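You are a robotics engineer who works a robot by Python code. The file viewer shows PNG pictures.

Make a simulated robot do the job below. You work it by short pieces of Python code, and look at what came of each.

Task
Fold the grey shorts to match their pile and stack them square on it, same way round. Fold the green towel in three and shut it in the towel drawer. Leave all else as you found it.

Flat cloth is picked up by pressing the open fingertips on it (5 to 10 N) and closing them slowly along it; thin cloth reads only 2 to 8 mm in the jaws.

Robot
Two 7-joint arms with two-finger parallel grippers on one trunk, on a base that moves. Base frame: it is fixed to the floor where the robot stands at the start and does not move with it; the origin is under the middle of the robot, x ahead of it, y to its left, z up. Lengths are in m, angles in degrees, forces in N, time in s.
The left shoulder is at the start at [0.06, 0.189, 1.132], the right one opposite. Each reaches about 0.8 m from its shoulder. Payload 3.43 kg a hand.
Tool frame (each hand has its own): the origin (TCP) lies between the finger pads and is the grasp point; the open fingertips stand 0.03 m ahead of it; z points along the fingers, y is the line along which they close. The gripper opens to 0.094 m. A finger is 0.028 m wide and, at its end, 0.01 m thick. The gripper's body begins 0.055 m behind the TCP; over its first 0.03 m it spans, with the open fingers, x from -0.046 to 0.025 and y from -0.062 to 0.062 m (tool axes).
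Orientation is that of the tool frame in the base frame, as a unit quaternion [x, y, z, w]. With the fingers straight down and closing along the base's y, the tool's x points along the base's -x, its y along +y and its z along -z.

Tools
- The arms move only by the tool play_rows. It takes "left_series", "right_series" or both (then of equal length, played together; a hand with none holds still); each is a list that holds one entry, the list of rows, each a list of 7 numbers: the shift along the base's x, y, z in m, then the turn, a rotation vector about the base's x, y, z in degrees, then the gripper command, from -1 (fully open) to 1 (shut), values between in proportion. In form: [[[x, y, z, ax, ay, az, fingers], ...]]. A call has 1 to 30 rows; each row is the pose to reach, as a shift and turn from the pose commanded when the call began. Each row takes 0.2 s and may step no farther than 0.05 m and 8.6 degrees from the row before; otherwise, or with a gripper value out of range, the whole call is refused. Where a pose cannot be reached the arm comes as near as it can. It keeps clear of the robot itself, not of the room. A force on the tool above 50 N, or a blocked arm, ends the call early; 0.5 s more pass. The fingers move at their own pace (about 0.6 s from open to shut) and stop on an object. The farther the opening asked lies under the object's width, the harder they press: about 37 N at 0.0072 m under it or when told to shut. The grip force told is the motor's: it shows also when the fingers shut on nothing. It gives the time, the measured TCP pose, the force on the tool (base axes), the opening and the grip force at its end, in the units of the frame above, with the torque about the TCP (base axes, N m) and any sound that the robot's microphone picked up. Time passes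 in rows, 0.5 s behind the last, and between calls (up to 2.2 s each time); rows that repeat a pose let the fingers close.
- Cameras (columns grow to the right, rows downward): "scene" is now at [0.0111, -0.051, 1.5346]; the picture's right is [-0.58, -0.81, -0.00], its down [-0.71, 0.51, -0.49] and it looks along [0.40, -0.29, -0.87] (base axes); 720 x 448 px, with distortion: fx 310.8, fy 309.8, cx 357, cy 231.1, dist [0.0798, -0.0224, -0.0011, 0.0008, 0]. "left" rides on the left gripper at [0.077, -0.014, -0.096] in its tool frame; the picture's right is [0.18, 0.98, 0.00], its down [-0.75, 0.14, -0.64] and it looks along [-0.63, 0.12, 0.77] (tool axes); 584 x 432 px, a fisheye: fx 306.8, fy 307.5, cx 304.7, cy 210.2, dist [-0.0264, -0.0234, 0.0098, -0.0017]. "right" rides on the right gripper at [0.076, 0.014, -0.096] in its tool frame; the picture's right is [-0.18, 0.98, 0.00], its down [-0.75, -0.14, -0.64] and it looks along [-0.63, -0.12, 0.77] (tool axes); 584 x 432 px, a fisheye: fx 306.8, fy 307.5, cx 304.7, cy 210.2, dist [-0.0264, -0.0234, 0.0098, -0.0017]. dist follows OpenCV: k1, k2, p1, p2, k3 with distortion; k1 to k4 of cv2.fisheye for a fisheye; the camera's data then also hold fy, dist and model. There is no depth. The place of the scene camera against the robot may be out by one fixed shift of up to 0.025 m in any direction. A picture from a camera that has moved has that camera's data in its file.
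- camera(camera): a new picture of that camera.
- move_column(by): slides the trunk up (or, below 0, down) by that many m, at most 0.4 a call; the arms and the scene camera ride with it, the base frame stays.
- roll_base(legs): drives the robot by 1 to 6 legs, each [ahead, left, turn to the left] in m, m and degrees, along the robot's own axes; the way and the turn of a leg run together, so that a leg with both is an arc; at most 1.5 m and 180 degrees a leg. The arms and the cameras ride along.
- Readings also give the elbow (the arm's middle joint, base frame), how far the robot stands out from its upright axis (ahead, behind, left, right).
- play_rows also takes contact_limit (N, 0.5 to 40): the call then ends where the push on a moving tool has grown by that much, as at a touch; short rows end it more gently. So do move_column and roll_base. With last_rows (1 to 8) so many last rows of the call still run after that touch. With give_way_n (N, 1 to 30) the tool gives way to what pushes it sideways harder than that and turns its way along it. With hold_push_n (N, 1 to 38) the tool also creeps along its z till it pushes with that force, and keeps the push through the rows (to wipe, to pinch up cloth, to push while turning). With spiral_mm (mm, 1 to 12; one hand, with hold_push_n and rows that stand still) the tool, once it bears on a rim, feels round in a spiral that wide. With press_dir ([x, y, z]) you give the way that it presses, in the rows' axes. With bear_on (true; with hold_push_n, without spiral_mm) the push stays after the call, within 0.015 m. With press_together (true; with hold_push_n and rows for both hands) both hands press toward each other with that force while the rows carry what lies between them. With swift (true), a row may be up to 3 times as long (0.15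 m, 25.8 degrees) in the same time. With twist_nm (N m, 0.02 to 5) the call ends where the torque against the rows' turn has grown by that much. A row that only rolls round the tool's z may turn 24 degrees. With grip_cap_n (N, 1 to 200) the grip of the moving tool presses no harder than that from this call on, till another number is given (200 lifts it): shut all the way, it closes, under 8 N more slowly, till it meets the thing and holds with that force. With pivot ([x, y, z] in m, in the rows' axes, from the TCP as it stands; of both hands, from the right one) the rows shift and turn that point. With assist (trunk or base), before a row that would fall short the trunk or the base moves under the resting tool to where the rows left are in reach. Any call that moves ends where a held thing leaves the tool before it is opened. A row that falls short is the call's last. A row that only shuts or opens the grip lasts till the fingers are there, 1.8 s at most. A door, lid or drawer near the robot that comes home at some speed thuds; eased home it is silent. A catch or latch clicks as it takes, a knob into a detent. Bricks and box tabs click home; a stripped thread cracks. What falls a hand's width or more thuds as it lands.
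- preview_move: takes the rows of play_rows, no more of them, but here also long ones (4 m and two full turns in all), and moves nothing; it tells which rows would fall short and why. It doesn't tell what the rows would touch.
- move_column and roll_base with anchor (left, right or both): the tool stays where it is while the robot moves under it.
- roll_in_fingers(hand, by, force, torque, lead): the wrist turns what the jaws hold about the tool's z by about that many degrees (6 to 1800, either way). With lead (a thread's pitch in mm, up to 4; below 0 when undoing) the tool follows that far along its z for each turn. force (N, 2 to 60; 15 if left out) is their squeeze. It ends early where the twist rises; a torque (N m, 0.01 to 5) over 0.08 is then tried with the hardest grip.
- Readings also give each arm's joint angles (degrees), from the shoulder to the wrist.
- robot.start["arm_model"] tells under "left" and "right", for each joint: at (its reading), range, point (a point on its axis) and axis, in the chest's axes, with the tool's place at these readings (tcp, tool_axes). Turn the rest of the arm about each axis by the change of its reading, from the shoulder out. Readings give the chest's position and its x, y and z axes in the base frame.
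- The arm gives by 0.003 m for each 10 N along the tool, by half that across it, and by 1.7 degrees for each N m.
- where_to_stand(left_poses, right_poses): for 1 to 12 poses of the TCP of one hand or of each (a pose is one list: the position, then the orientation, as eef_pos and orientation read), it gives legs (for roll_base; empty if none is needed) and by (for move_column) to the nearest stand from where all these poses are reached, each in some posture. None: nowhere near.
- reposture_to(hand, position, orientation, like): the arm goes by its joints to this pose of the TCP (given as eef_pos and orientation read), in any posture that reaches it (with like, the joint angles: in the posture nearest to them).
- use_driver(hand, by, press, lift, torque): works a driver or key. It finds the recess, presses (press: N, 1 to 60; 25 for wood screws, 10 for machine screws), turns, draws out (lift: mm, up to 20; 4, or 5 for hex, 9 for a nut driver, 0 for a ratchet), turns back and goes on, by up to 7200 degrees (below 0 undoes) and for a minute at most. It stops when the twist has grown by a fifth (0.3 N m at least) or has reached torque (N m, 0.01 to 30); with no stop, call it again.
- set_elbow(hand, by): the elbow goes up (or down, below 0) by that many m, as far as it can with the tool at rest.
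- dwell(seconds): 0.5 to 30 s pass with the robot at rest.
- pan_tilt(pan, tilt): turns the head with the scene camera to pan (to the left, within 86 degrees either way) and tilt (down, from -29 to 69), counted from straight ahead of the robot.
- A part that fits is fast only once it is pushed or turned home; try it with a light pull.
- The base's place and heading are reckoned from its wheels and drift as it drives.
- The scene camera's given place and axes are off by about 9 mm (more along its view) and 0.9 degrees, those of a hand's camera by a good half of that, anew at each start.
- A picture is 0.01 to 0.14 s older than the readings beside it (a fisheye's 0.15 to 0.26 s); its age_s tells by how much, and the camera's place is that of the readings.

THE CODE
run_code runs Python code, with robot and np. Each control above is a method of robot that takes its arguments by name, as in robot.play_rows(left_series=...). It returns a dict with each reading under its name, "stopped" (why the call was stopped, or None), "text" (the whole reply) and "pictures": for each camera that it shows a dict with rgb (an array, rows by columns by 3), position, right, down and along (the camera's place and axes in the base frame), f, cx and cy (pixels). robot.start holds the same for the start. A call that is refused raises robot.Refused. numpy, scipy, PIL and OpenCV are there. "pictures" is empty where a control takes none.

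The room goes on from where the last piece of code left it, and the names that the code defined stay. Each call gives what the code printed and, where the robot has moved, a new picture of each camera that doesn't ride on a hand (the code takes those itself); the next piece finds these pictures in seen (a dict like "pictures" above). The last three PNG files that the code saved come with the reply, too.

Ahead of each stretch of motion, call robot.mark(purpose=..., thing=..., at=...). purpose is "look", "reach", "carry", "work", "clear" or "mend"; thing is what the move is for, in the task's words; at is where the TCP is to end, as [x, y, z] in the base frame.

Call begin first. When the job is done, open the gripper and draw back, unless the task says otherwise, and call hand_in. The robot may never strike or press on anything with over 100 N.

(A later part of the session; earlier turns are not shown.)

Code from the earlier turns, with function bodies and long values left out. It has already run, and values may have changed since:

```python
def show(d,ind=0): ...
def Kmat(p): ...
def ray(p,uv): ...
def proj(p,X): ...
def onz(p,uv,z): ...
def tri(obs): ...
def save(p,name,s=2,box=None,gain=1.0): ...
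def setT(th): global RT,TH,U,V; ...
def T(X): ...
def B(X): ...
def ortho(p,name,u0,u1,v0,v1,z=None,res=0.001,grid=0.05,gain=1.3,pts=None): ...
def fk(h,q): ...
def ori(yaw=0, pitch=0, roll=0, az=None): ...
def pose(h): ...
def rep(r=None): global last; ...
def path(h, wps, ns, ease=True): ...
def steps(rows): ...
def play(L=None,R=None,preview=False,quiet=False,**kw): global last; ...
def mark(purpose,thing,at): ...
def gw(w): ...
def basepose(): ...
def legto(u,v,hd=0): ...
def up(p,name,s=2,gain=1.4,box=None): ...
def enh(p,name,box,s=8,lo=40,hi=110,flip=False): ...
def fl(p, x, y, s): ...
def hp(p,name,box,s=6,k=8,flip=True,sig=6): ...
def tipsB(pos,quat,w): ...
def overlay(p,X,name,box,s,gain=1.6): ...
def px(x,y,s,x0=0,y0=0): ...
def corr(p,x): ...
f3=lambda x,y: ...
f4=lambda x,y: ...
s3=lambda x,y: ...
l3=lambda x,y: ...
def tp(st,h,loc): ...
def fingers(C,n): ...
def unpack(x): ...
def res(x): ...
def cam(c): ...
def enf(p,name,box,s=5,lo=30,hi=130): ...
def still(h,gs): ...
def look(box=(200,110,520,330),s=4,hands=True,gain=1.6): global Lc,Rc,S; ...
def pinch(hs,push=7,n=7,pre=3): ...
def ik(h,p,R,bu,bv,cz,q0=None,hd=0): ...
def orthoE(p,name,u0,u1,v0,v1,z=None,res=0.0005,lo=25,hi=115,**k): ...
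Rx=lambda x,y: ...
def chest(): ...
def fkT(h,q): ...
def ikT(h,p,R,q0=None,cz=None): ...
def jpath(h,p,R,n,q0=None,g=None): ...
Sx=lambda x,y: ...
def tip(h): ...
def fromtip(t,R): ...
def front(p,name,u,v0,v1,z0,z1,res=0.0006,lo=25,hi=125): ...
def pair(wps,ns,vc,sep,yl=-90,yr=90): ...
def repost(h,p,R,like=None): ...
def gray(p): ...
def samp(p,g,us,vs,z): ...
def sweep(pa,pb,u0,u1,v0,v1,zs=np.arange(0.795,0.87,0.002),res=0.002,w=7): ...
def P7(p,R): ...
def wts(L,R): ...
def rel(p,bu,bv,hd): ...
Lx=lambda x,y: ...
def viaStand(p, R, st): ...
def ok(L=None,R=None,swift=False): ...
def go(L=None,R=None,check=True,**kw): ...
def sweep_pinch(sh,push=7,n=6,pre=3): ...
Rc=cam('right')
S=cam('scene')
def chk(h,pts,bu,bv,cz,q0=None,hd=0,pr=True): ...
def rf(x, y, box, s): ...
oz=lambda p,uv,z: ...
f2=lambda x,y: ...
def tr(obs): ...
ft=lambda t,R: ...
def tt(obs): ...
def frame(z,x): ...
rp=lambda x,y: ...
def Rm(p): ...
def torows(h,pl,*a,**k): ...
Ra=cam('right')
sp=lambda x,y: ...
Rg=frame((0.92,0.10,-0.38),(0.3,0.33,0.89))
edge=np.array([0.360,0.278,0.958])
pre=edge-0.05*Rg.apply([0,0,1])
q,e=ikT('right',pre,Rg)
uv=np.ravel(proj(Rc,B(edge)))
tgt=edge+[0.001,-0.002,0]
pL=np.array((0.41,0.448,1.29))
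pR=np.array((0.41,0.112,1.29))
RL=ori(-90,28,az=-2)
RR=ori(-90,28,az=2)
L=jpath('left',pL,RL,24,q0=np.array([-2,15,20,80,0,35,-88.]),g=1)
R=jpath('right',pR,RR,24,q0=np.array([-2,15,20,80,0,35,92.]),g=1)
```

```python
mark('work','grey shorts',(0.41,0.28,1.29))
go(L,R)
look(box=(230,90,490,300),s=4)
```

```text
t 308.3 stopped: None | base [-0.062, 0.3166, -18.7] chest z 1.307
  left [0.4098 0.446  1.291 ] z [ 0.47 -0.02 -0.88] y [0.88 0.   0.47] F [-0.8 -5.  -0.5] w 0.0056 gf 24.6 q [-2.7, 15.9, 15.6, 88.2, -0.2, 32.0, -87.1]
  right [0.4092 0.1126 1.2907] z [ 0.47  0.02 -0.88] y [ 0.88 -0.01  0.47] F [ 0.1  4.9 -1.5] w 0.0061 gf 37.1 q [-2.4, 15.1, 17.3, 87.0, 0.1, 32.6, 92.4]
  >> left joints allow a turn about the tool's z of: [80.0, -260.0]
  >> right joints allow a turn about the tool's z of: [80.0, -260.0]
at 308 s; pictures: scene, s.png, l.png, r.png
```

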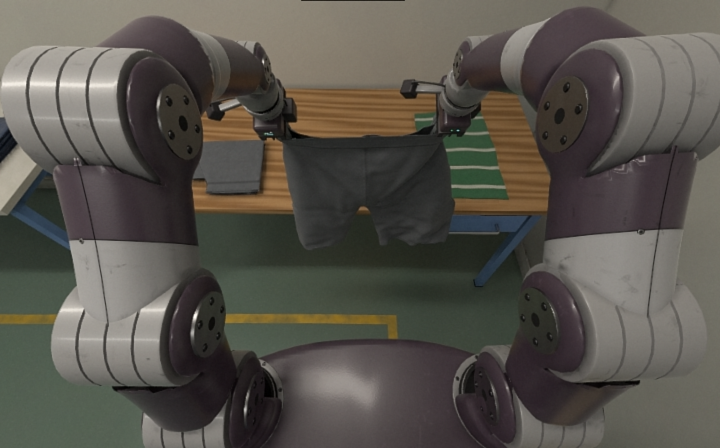

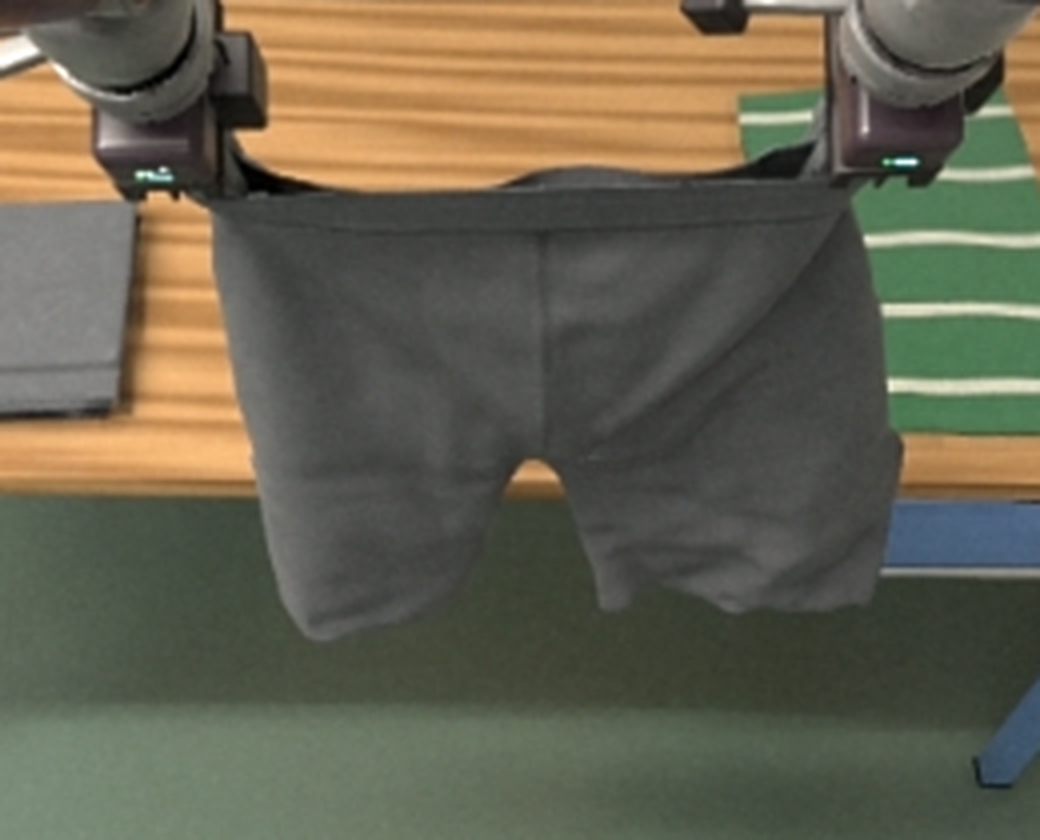

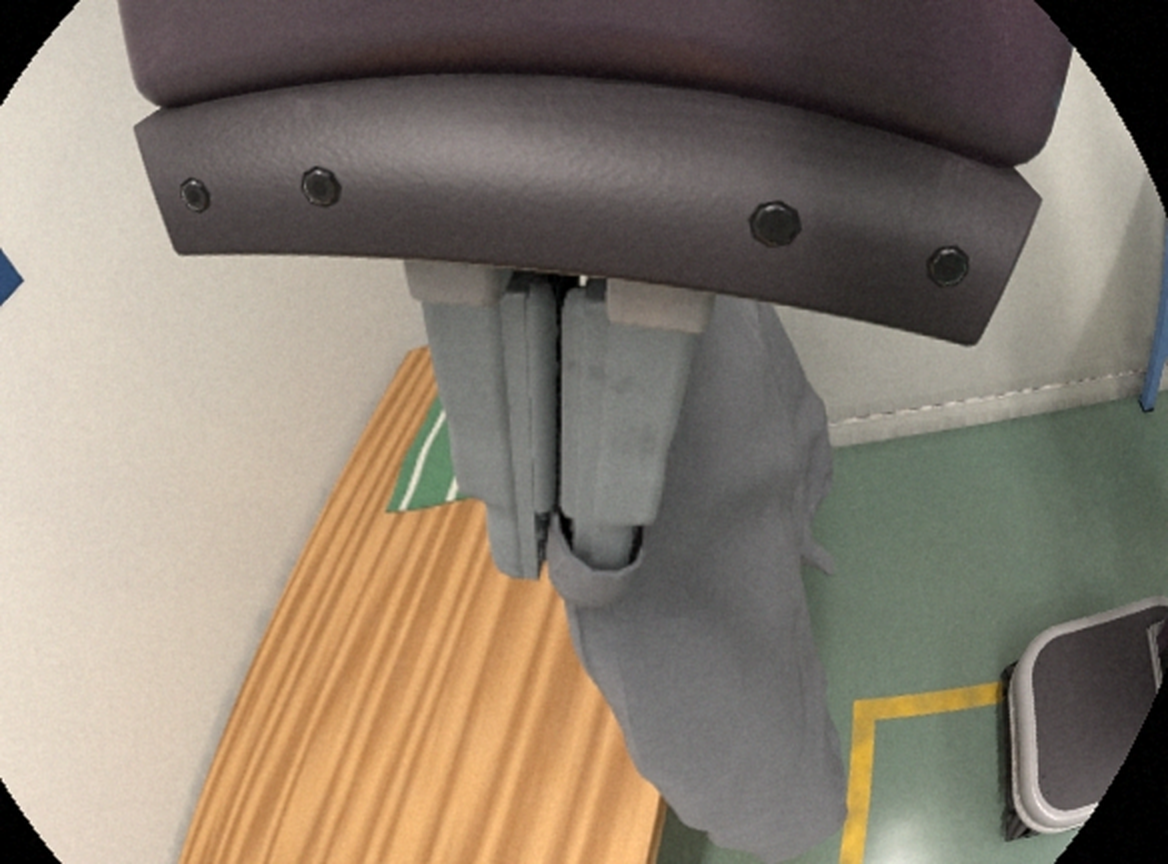

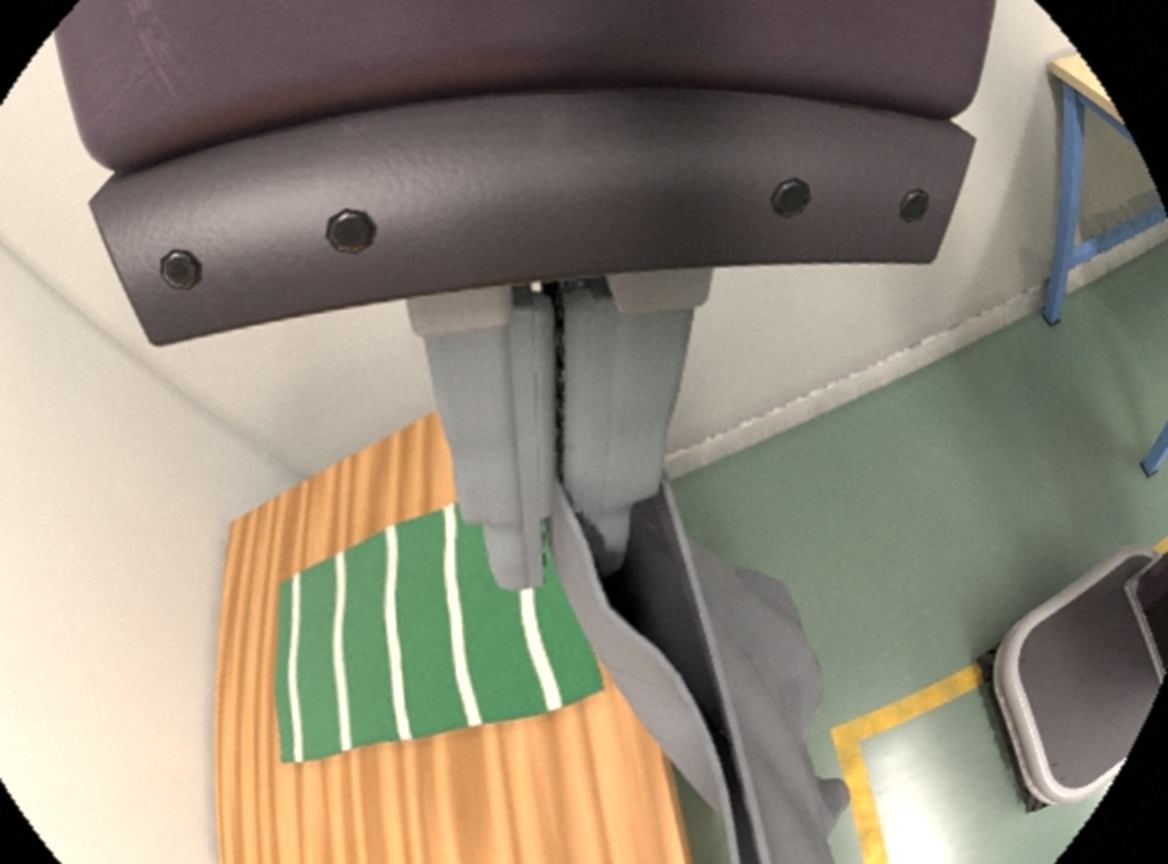

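```python
def two(u,z,pt,vc,sep=0.326,g=1):
    return ((u,vc+sep/2,z),ori(-90,pt,az=-2.5),g),((u,vc-sep/2,z),ori(-90,pt,az=2.5),g)
mark('carry','grey shorts',(0.97,0.335,1.335))
a,b=two(0.555,1.335,52,0.279)
for h,w in (('left',a),('right',b)): print(ikT(h,np.array(w[0]),w[1]))
L=path('left',[a],[8]);R=path('right',[b],[8])
go(L,R)
rep(robot.roll_base(legs=[legto(0.25,0.337,0)]))
print(basepose())
look(box=(200,60,520,300),s=4,hands=False)
```

```text
(array([ -2.4688,  34.176 ,  10.6946,  66.46  ,  -0.3009,  16.7468,
       -87.2176]), np.float64(8.607091413667888e-05))
(array([-1.9237, 33.5685, 12.2891, 65.2353,  1.9776, 16.9853, 90.2546]), np.float64(0.00010260045783476263))
t 310.8 stopped: None | base [-0.062, 0.3166, -18.7] chest z 1.3069
  left [0.5551 0.443  1.3352] z [ 0.78 -0.03 -0.62] y [0.62 0.01 0.78] F [-0.5 -0.4 -0.6] w 0.0058 gf 24.5 q [-2.4, 32.9, 11.6, 66.6, -0.7, 17.0, -87.2]
  right [0.5558 0.115  1.3343] z [ 0.79  0.03 -0.62] y [ 0.62 -0.02  0.79] F [ 0.6  1.1 -1.1] w 0.0061 gf 36.7 q [-2.0, 32.3, 13.3, 65.5, 0.3, 16.8, 91.9]
  >> left joints allow a turn about the tool's z of: [80.0, -260.0]
  >> right joints allow a turn about the tool's z of: [80.0, -260.0]
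t 314.3 stopped: None | base [0.3561, 0.2388, -18.2] chest z 1.307
  left [0.9697 0.5119 1.3347] z [ 0.78 -0.02 -0.62] y [0.62 0.02 0.78] F [-0.8 -0.5  0. ] w 0.0058 gf 24.8 q [-2.4, 33.0, 11.6, 66.6, -0.7, 17.1, -87.1]
  right [0.9749 0.1844 1.3338] z [ 0.79  0.04 -0.61] y [ 0.61 -0.01  0.79] F [ 0.2  1.1 -1.6] w 0.006 gf 37.0 q [-2.1, 32.3, 13.4, 65.5, 0.1, 16.5, 92.2]
(array([0.2613, 0.3399]), np.float64(0.40000000000000213))
at 314 s; pictures: scene, s.png
```

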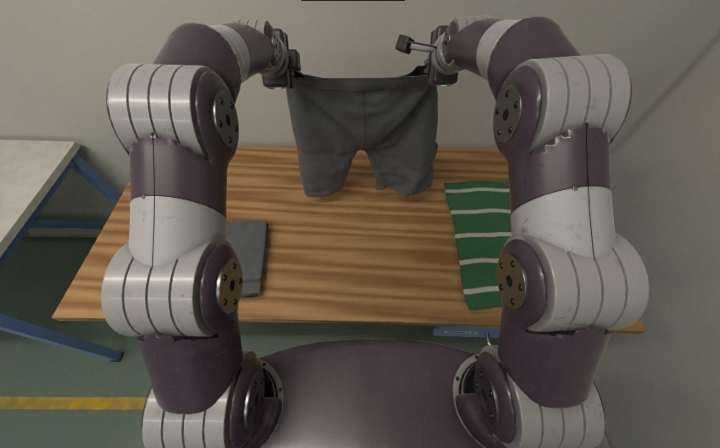

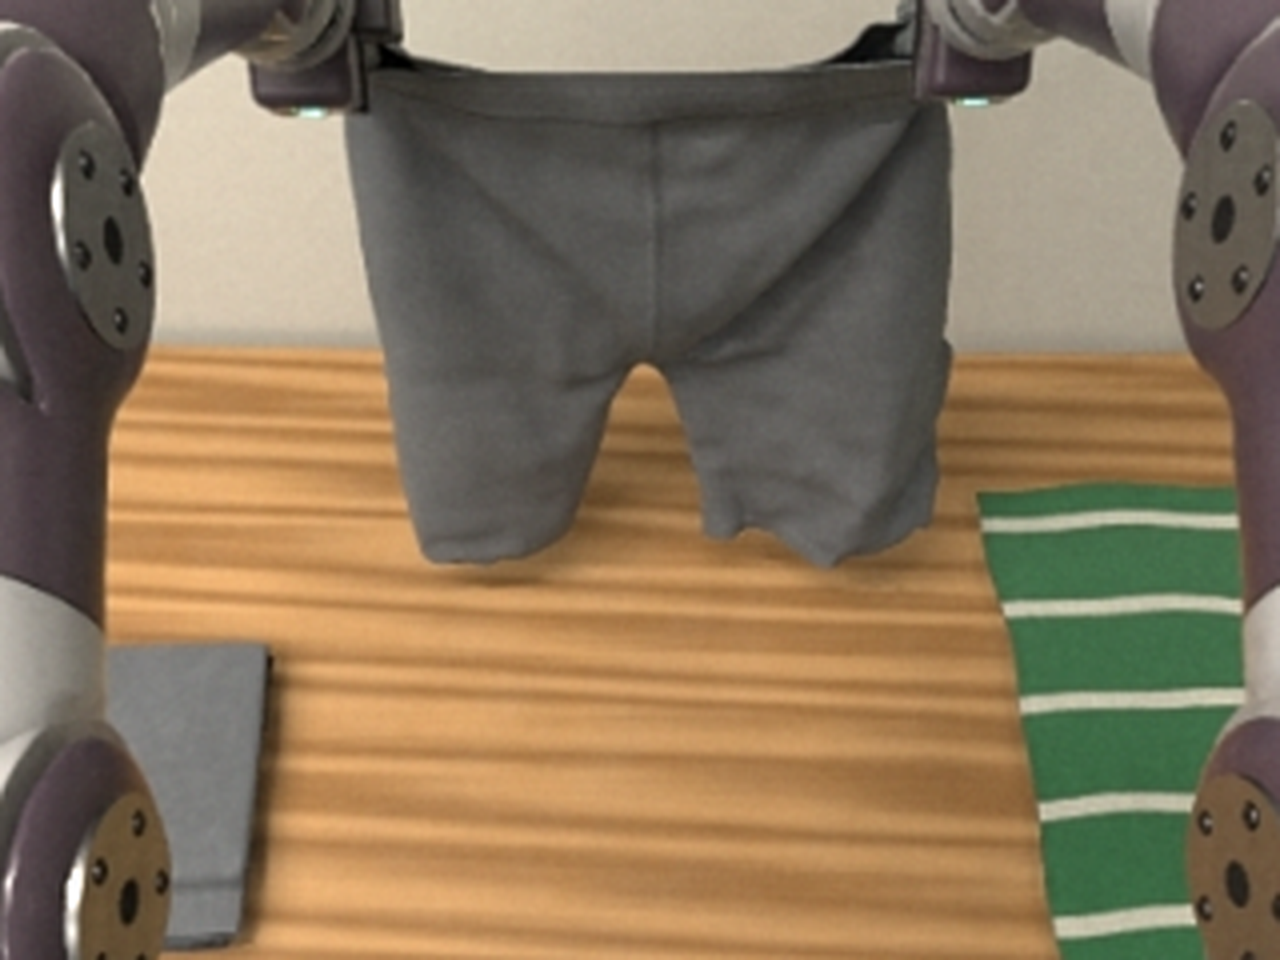

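```python
ws=[two(0.915,1.27,54,0.345),two(0.81,1.11,60,0.343),two(0.715,0.93,68,0.342)]
L=path('left',[w[0] for w in ws],[5,6,7]);R=path('right',[w[1] for w in ws],[5,6,7])
mark('carry','grey shorts',(0.52,0.342,0.83))
go(L,R)
rep(robot.roll_base(legs=[legto(0.06,0.342,0)]))
print(basepose())
look(box=(240,100,500,290),s=5)
```

```text
t 319.7 stopped: None | base [0.3561, 0.2388, -18.2] chest z 1.3056
  left [0.7132 0.5043 0.9307] z [ 0.93 -0.04 -0.37] y [0.37 0.03 0.93] F [-0.6  0.1  0.8] w 0.0056 gf 24.6 q [-5.6, 47.6, 84.7, 56.2, 2.4, -76.7, -86.9]
  right [0.7141 0.1791 0.9309] z [ 0.93  0.04 -0.38] y [ 0.38 -0.03  0.93] F [ 0.3  0.2 -0.2] w 0.006 gf 37.2 q [-4.5, 48.7, 82.0, 59.7, 2.5, -78.5, 93.0]
  >> left joints allow a turn about the tool's z of: [80.0, -260.0]
  >> right joints allow a turn about the tool's z of: [70.0, -260.0]
t 321.8 stopped: None | base [0.159, 0.3063, -18.3] chest z 1.3056
  left [0.5089 0.502  0.9312] z [ 0.93 -0.05 -0.37] y [0.37 0.03 0.93] F [-0.3  0.1  0.4] w 0.0056 gf 24.9 q [-5.6, 47.6, 84.7, 56.2, 2.4, -76.7, -86.9]
  right [0.5075 0.1769 0.9309] z [ 0.93  0.04 -0.37] y [ 0.37 -0.03  0.93] F [ 0.7  0.3 -0.6] w 0.006 gf 36.5 q [-4.5, 48.8, 82.0, 59.6, 2.5, -78.5, 93.0]
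(array([0.053, 0.341]), np.float64(0.3000000000000007))
at 322 s; pictures: scene, s.png, l.png, r.png
```

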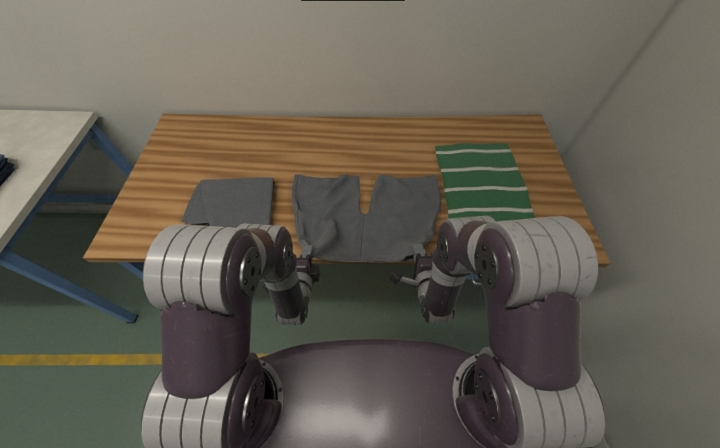

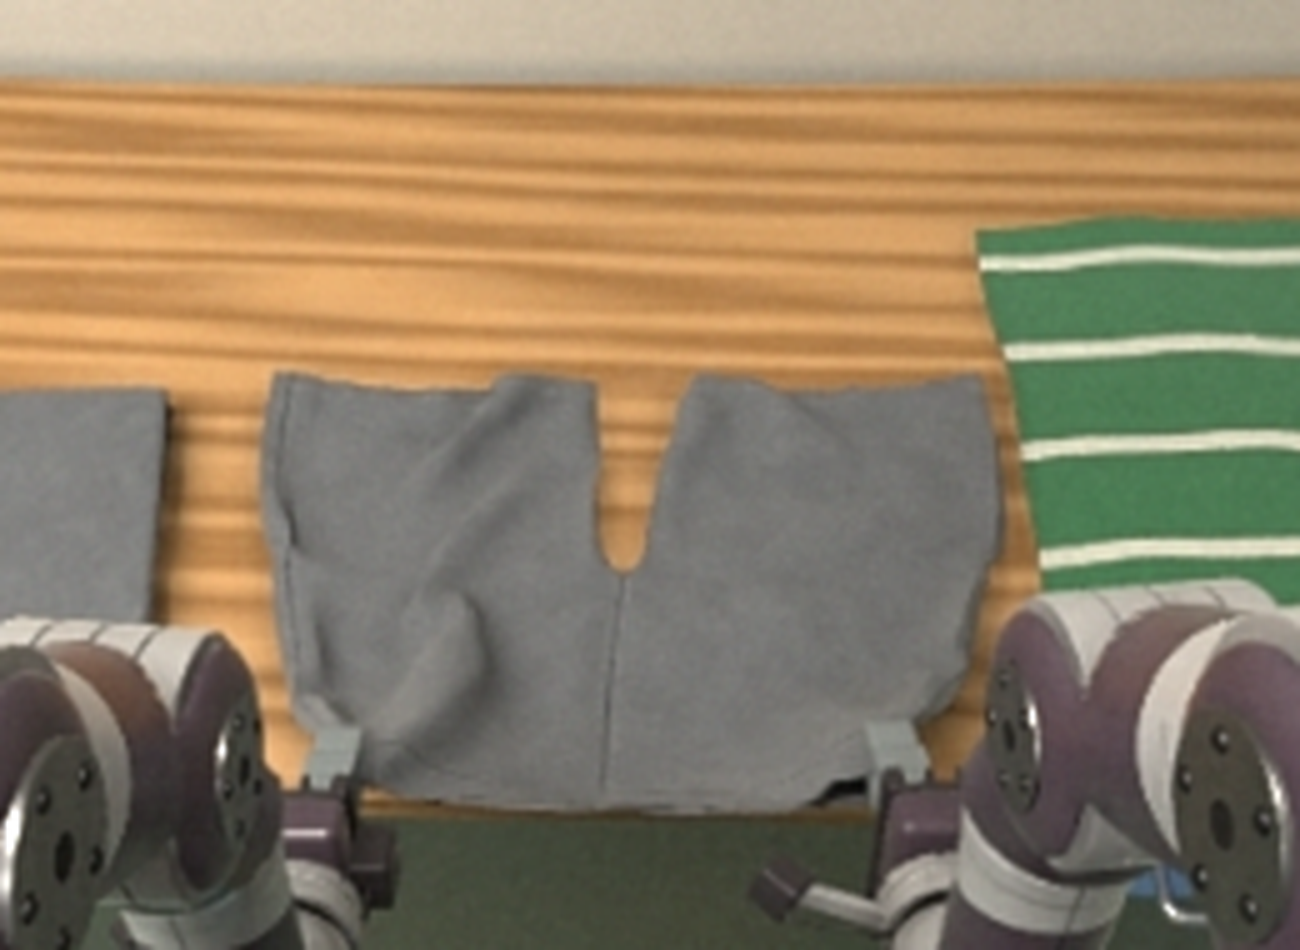

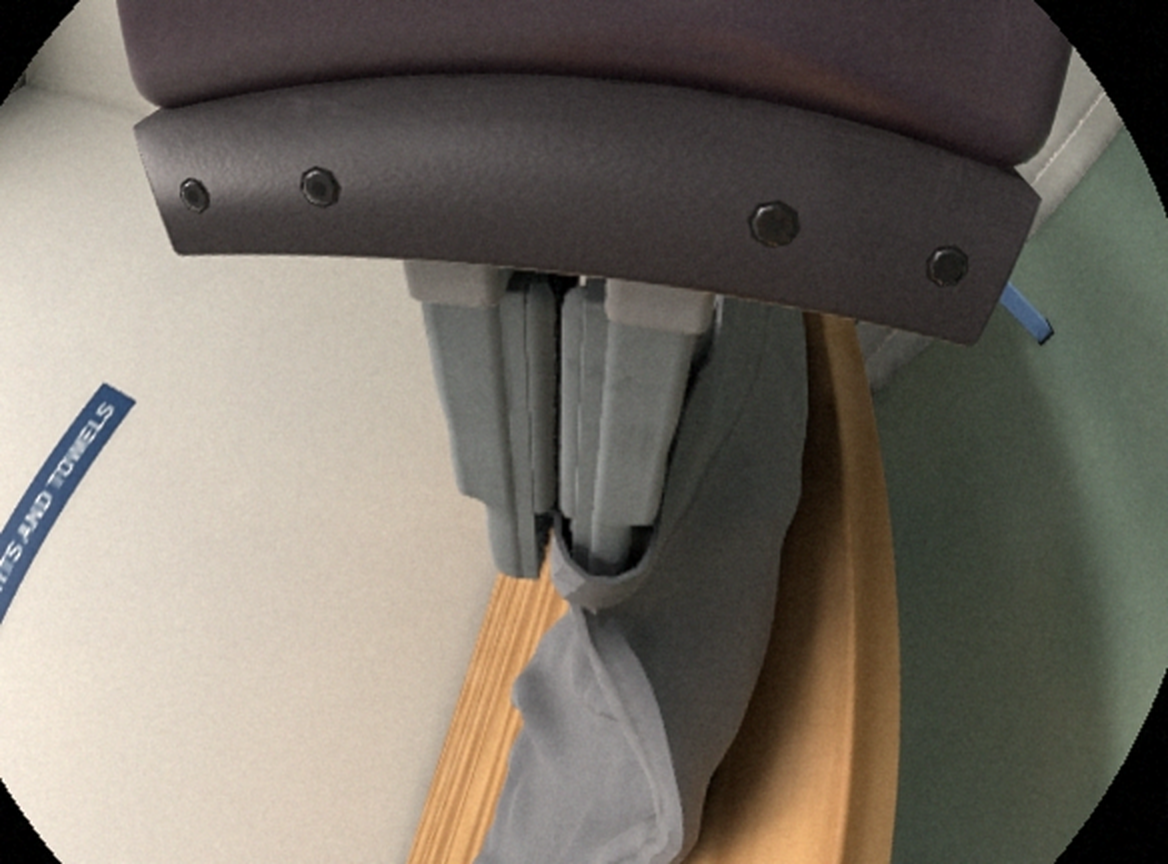

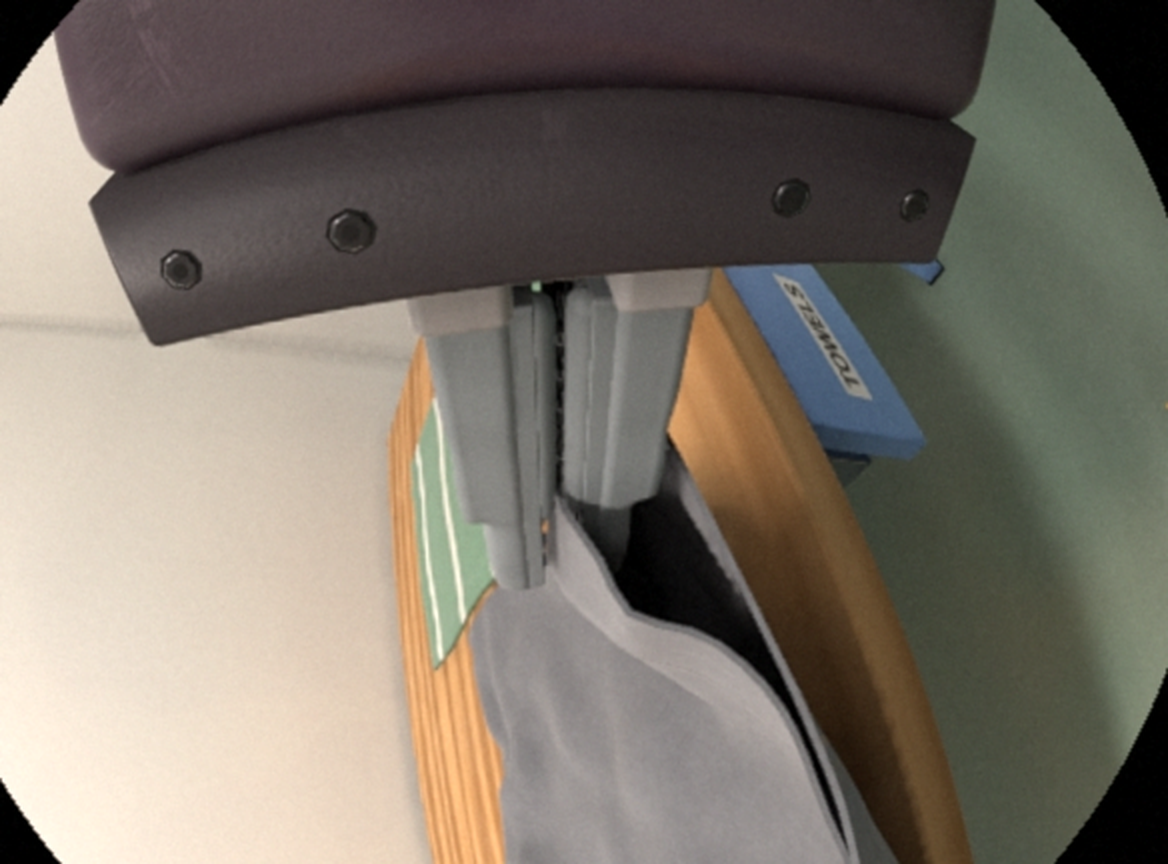

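```python
mark('carry','grey shorts',(0.51,0.34,0.83))
rep(robot.move_column(by=-0.10))
look(box=(240,130,500,310),s=5,hands=False)
orthoE(S,'o2.png',0.45,1.10,-0.05,1.0,z=0.808,res=0.0008,lo=40,hi=150)
```

```text
t 323.7 stopped: None | base [0.1591, 0.3063, -18.3] chest z 1.2118
  left [0.5097 0.5024 0.8318] z [ 0.93 -0.05 -0.37] y [0.37 0.03 0.93] F [-1.   0.2  1.1] w 0.0056 gf 24.3 q [-5.5, 49.3, 84.3, 55.0, 2.3, -76.8, -86.9]
  right [0.509  0.1774 0.831 ] z [ 0.93  0.04 -0.37] y [ 0.37 -0.03  0.93] F [0.2 0.3 0.2] w 0.006 gf 37.8 q [-4.6, 50.5, 81.6, 58.2, 2.6, -78.4, 93.0]
at 324 s; pictures: scene, s.png, o2.png
```

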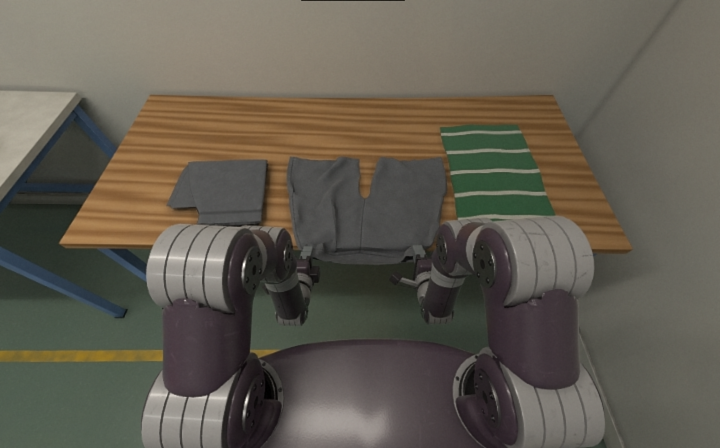

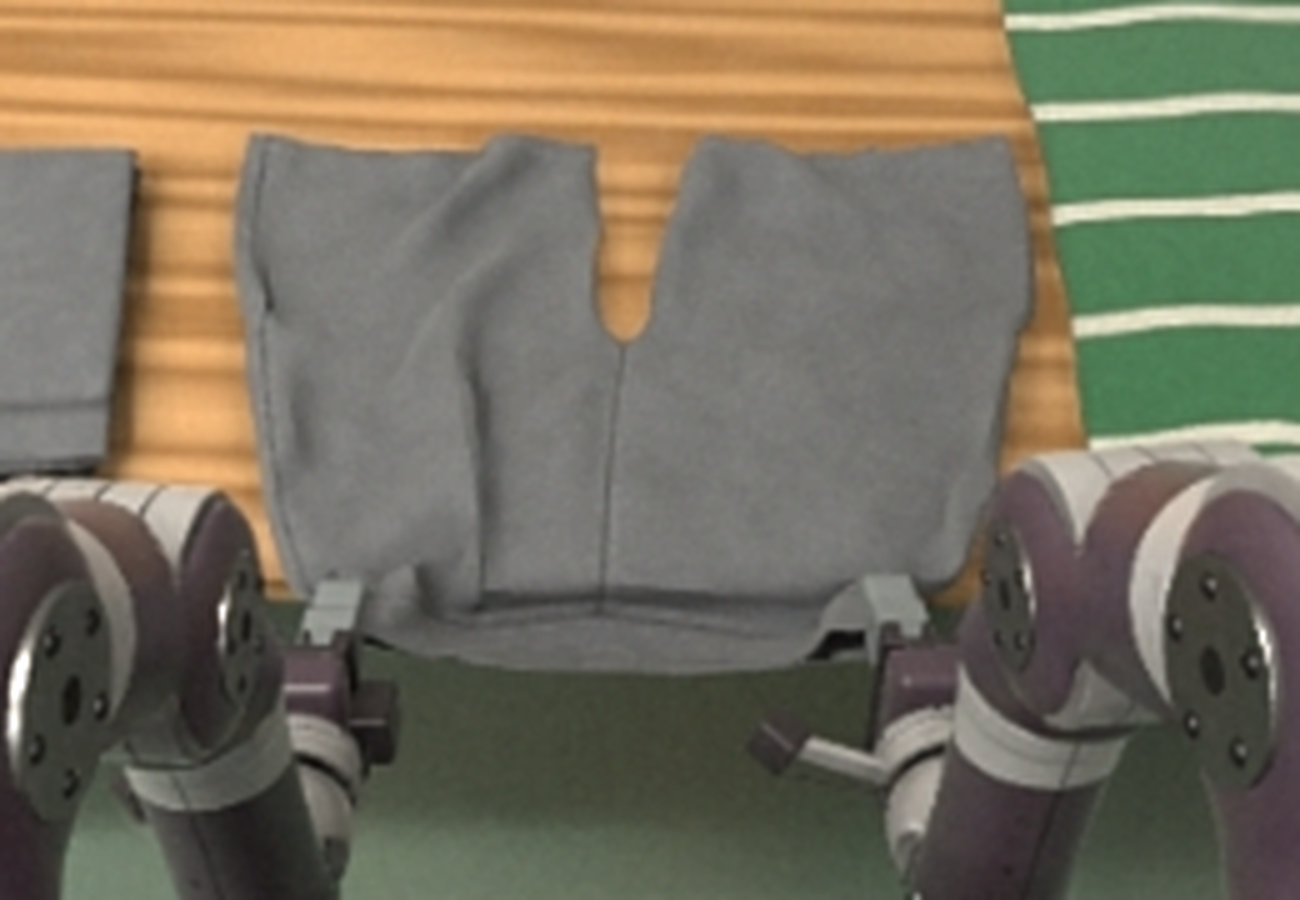

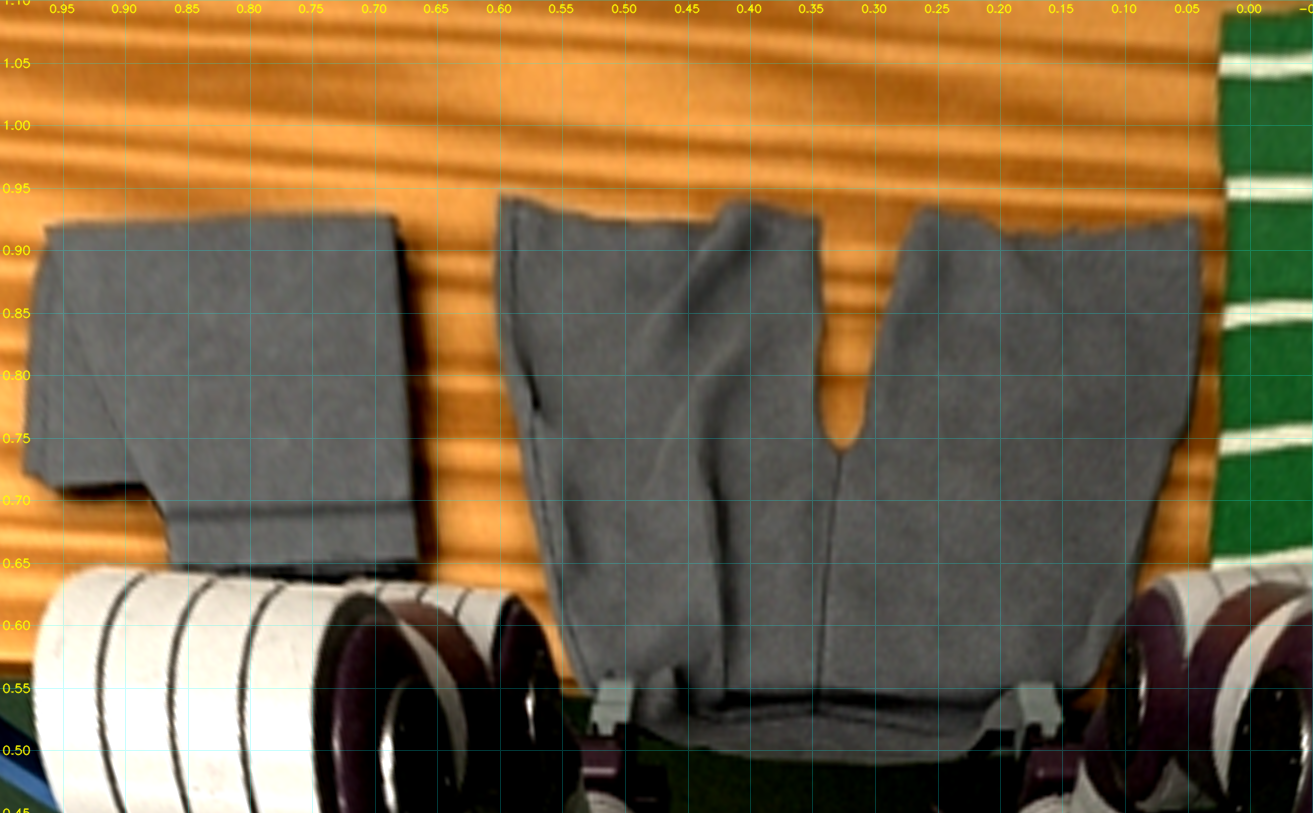

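```python
ws=[two(0.56,0.95,68,0.34),two(0.70,1.08,70,0.34),two(0.83,1.14,74,0.34)]
for h,k in (('left',0),('right',1)): print(ikT(h,np.array(ws[-1][k][0]),ws[-1][k][1]))
L=path('left',[w[0] for w in ws],[4,5,5]);R=path('right',[w[1] for w in ws],[4,5,5])
mark('mend','grey shorts',(0.83,0.34,1.14))
go(L,R)
look(box=(230,70,500,260),s=4)
```

```text
(array([ -2.5067,  43.8057,  40.2848,  37.6122,  -1.012 , -15.6273,
       -86.6655]), np.float64(0.0004091872578372797))
(array([ -1.3036,  43.7096,  38.6775,  40.5537,  -3.0285, -16.8942,
        95.2241]), np.float64(0.00041925851642720313))
t 327.7 stopped: None | base [0.1591, 0.3063, -18.3] chest z 1.2118
  left [0.8302 0.5023 1.1389] z [ 0.96 -0.04 -0.28] y [0.28 0.03 0.96] F [-0.8  0.2  0. ] w 0.0056 gf 25.0 q [-2.4, 43.4, 37.9, 41.8, -1.2, -17.0, -86.8]
  right [0.8293 0.1765 1.1382] z [ 0.96  0.04 -0.28] y [ 0.28 -0.03  0.96] F [ 0.2  1.2 -0.2] w 0.0058 gf 38.0 q [-1.5, 43.3, 36.4, 44.9, -1.8, -18.6, 94.0]
  >> left joints allow a turn about the tool's z of: [80.0, -260.0]
  >> right joints allow a turn about the tool's z of: [80.0, -300.0]
at 328 s; pictures: scene, s.png, l.png, r.png
```

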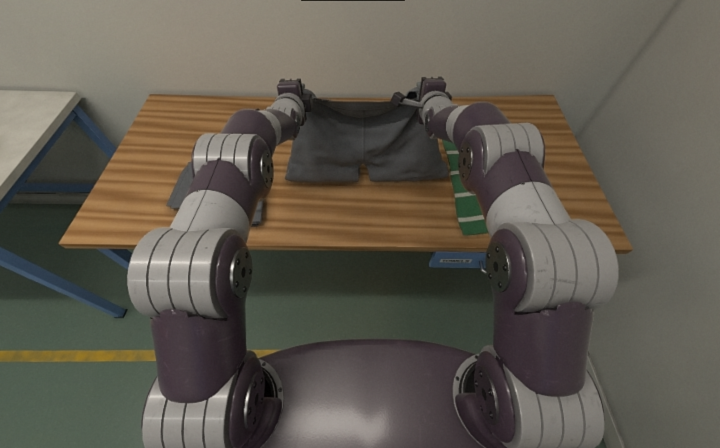

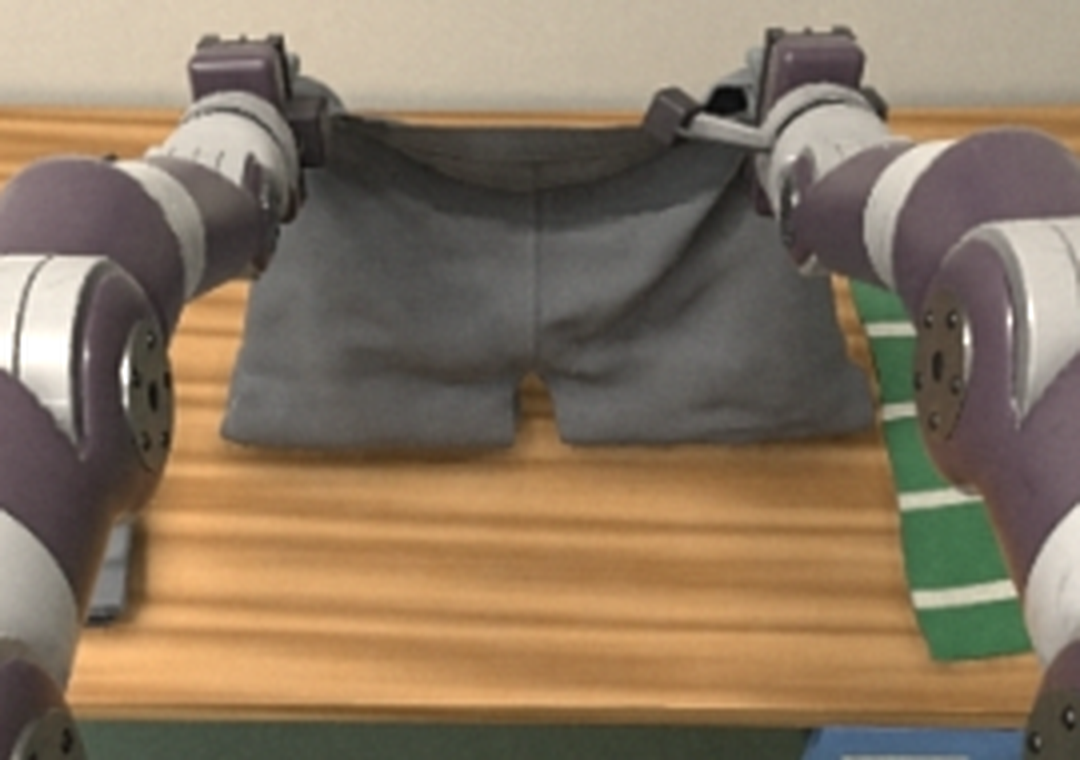

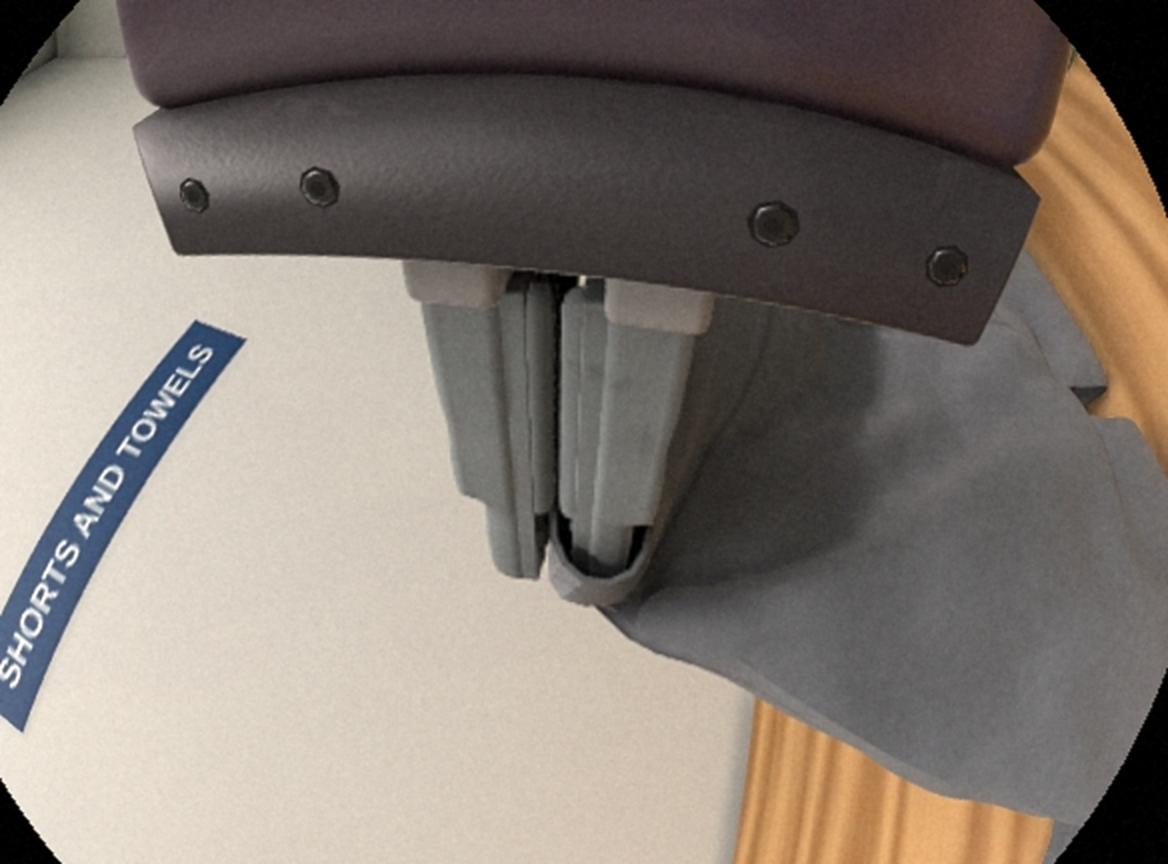

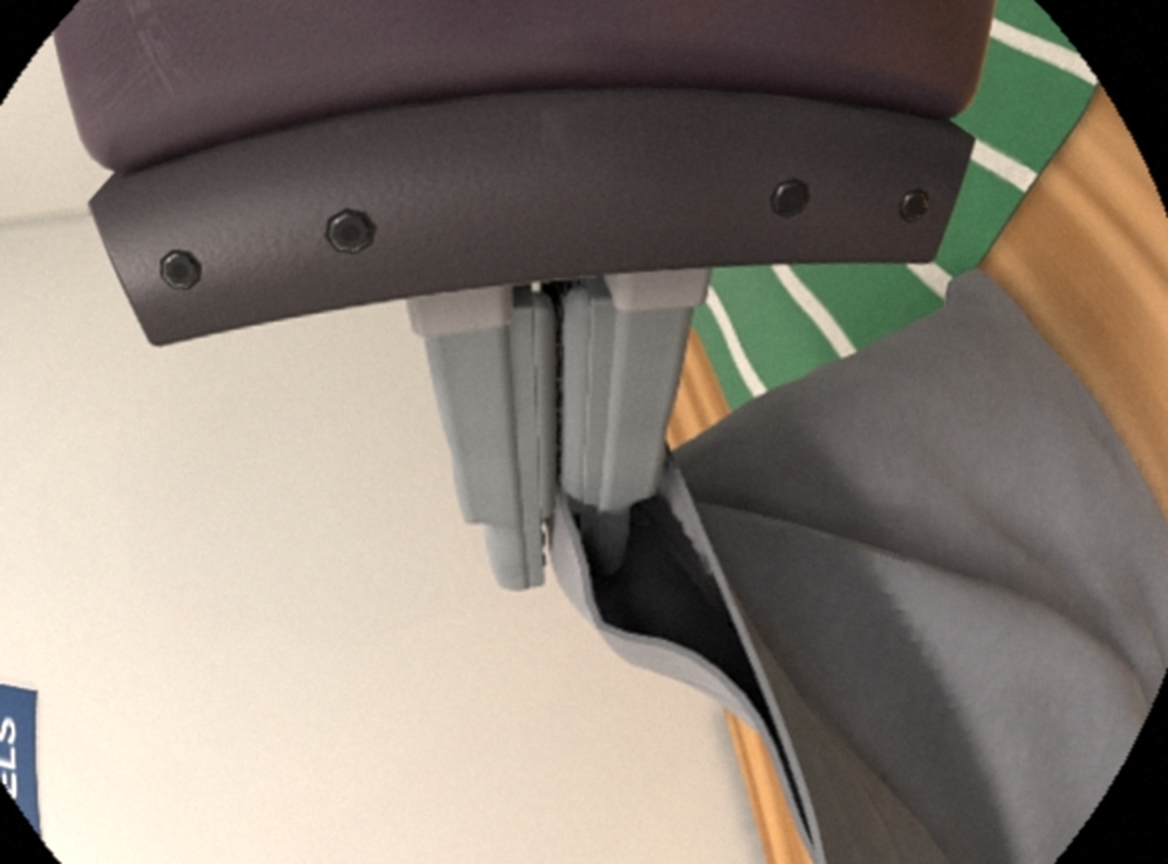

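```python
mark('mend','grey shorts',(0.52,0.34,0.86))
rep(robot.move_column(by=0.13))
rep(robot.roll_base(legs=[legto(0.225,0.341,0.3)]))
bp=basepose(); print(bp)
u0=pose('left')[0][0]
ws=[two(u0-0.07,1.19,72,0.341),two(u0-0.19,1.04,67,0.341),two(bp[0][0]+0.47,0.93,60,0.341)]
L=path('left',[w[0] for w in ws],[4,6,6]);R=path('right',[w[1] for w in ws],[4,6,6])
go(L,R)
rep(robot.move_column(by=-0.07))
look(box=(230,100,500,290),s=4,hands=False)
```

```text
t 330.5 stopped: None | base [0.1591, 0.3063, -18.3] chest z 1.339
  left [0.8311 0.5023 1.2671] z [ 0.96 -0.04 -0.28] y [0.28 0.03 0.96] F [-0.9  0.  -0.5] w 0.0056 gf 24.8 q [-2.5, 43.2, 37.8, 42.0, -1.1, -16.9, -86.9]
  right [0.8304 0.1772 1.2668] z [ 0.96  0.04 -0.28] y [ 0.28 -0.03  0.96] F [ 0.5  0.4 -1.3] w 0.0058 gf 36.9 q [-1.5, 43.2, 35.9, 45.5, -1.6, -18.5, 93.9]
t 332.8 stopped: None | base [0.3217, 0.252, -17.9] chest z 1.3387
  left [1.0042 0.5041 1.2679] z [ 0.96 -0.04 -0.28] y [0.28 0.03 0.96] F [-0.4 -0.3 -0.6] w 0.0056 gf 24.4 q [-2.4, 43.0, 37.9, 42.2, -1.3, -16.9, -86.7]
  right [1.0041 0.1785 1.2671] z [ 0.96  0.04 -0.28] y [ 0.28 -0.03  0.96] F [ 0.3  0.5 -0.7] w 0.0058 gf 38.1 q [-1.5, 42.9, 35.9, 45.7, -1.8, -18.5, 94.1]
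(array([0.2245, 0.3414]), np.float64(0.7000000000000028))
t 337.2 stopped: None | base [0.3215, 0.252, -18.0] chest z 1.3388
  left [0.6926 0.5039 0.9315] z [ 0.87 -0.04 -0.5 ] y [0.5  0.02 0.87] F [-0.7 -0.1  0.7] w 0.0056 gf 24.3 q [-5.0, 53.5, 75.7, 58.3, 2.0, -67.9, -87.0]
  right [0.6917 0.1772 0.9318] z [ 0.87  0.04 -0.5 ] y [ 0.5  -0.02  0.87] F [ 0.5  0.8 -0.3] w 0.0058 gf 37.3 q [-4.1, 54.4, 73.3, 61.6, 2.0, -69.5, 92.6]
  >> left joints allow a turn about the tool's z of: [80.0, -260.0]
  >> right joints allow a turn about the tool's z of: [80.0, -260.0]
t 338.6 stopped: None | base [0.3215, 0.252, -18.0] chest z 1.2744
  left [0.6929 0.5035 0.8615] z [ 0.87 -0.04 -0.5 ] y [0.5  0.03 0.87] F [-0.7  0.1  1. ] w 0.0056 gf 24.4 q [-5.1, 54.8, 75.9, 56.4, 2.1, -67.6, -87.0]
  right [0.6925 0.1777 0.8626] z [ 0.87  0.04 -0.5 ] y [ 0.5  -0.02  0.87] F [0.5 0.3 0.4] w 0.0058 gf 37.4 q [-4.1, 55.4, 73.8, 59.7, 2.1, -69.0, 92.6]
at 339 s; pictures: scene, s.png
```

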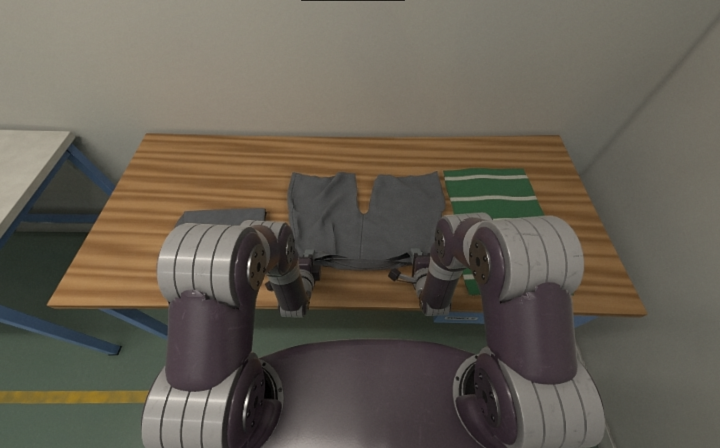

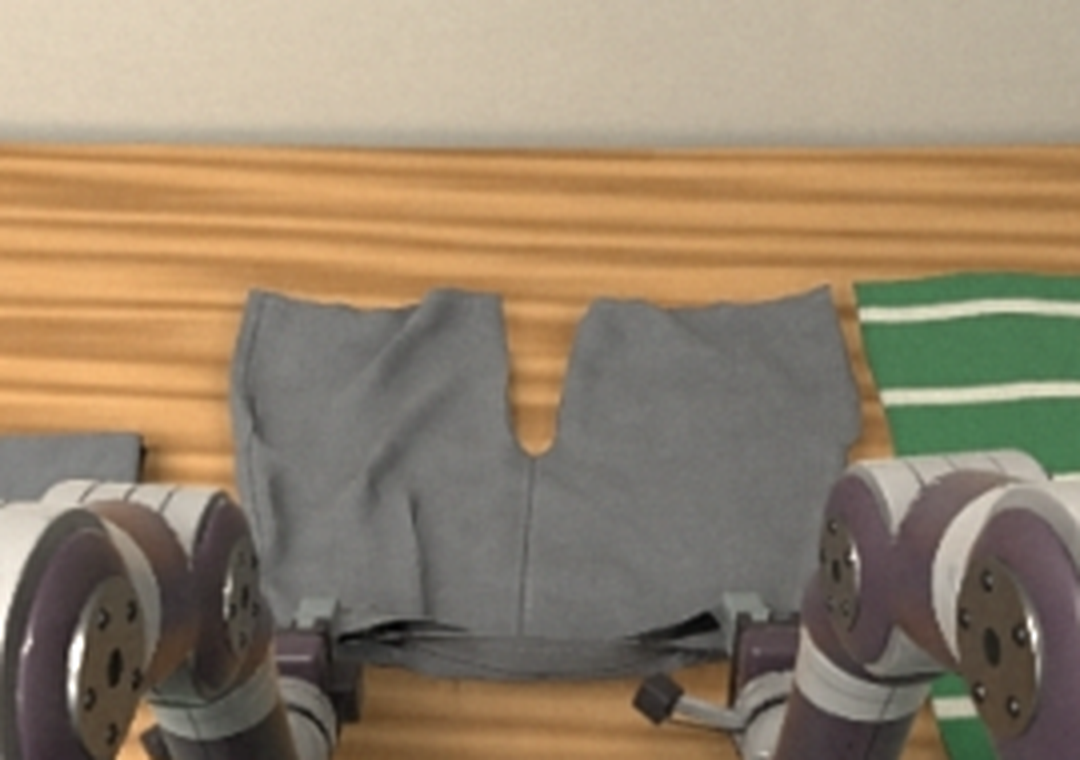

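```python
mark('carry','grey shorts',(0.515,0.34,0.83))
rep(robot.roll_base(legs=[legto(0.058,0.341,0.3)]))
print(basepose())
ws=[two(0.512,0.825,76,0.341,sep=0.329)]
L=path('left',[w[0] for w in ws],[5]);R=path('right',[w[1] for w in ws],[5])
go(L,R)
look(box=(240,130,500,310),s=5)
orthoE(S,'o2.png',0.45,1.10,-0.05,1.0,z=0.808,res=0.0008,lo=40,hi=150)
```

```text
t 340.7 stopped: None | base [0.1646, 0.3029, -18.7] chest z 1.2744
  left [0.522  0.4999 0.862 ] z [ 0.87 -0.04 -0.49] y [0.5  0.02 0.87] F [-0.2  0.5  0.6] w 0.0056 gf 24.5 q [-5.1, 54.7, 76.0, 56.6, 2.1, -67.6, -87.0]
  right [0.5192 0.174  0.8628] z [ 0.87  0.03 -0.5 ] y [ 0.5  -0.02  0.87] F [ 0.5  0.3 -0.5] w 0.0058 gf 37.7 q [-4.1, 55.4, 73.8, 59.6, 2.0, -69.1, 92.6]
(array([0.0594, 0.3396]), np.float64(-0.09999999999999787))
t 342.1 stopped: None | base [0.1647, 0.3028, -18.7] chest z 1.2744
  left [0.5129 0.5055 0.8253] z [ 0.97 -0.04 -0.24] y [0.24 0.03 0.97] F [-0.4 -0.4  0.9] w 0.0056 gf 24.3 q [-4.4, 79.5, 71.4, 37.8, 1.9, -84.8, -87.3]
  right [0.5138 0.1766 0.8246] z [ 0.97  0.04 -0.24] y [ 0.24 -0.04  0.97] F [ 0.4  0.3 -0.1] w 0.0058 gf 37.2 q [-4.8, 80.1, 69.2, 40.1, 2.4, -85.4, 93.0]
  >> left joints allow a turn about the tool's z of: [80.0, -260.0]
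  >> right joints allow a turn about the tool's z of: [70.0, -260.0]
at 342 s; pictures: scene, l.png, r.png, o2.png
```

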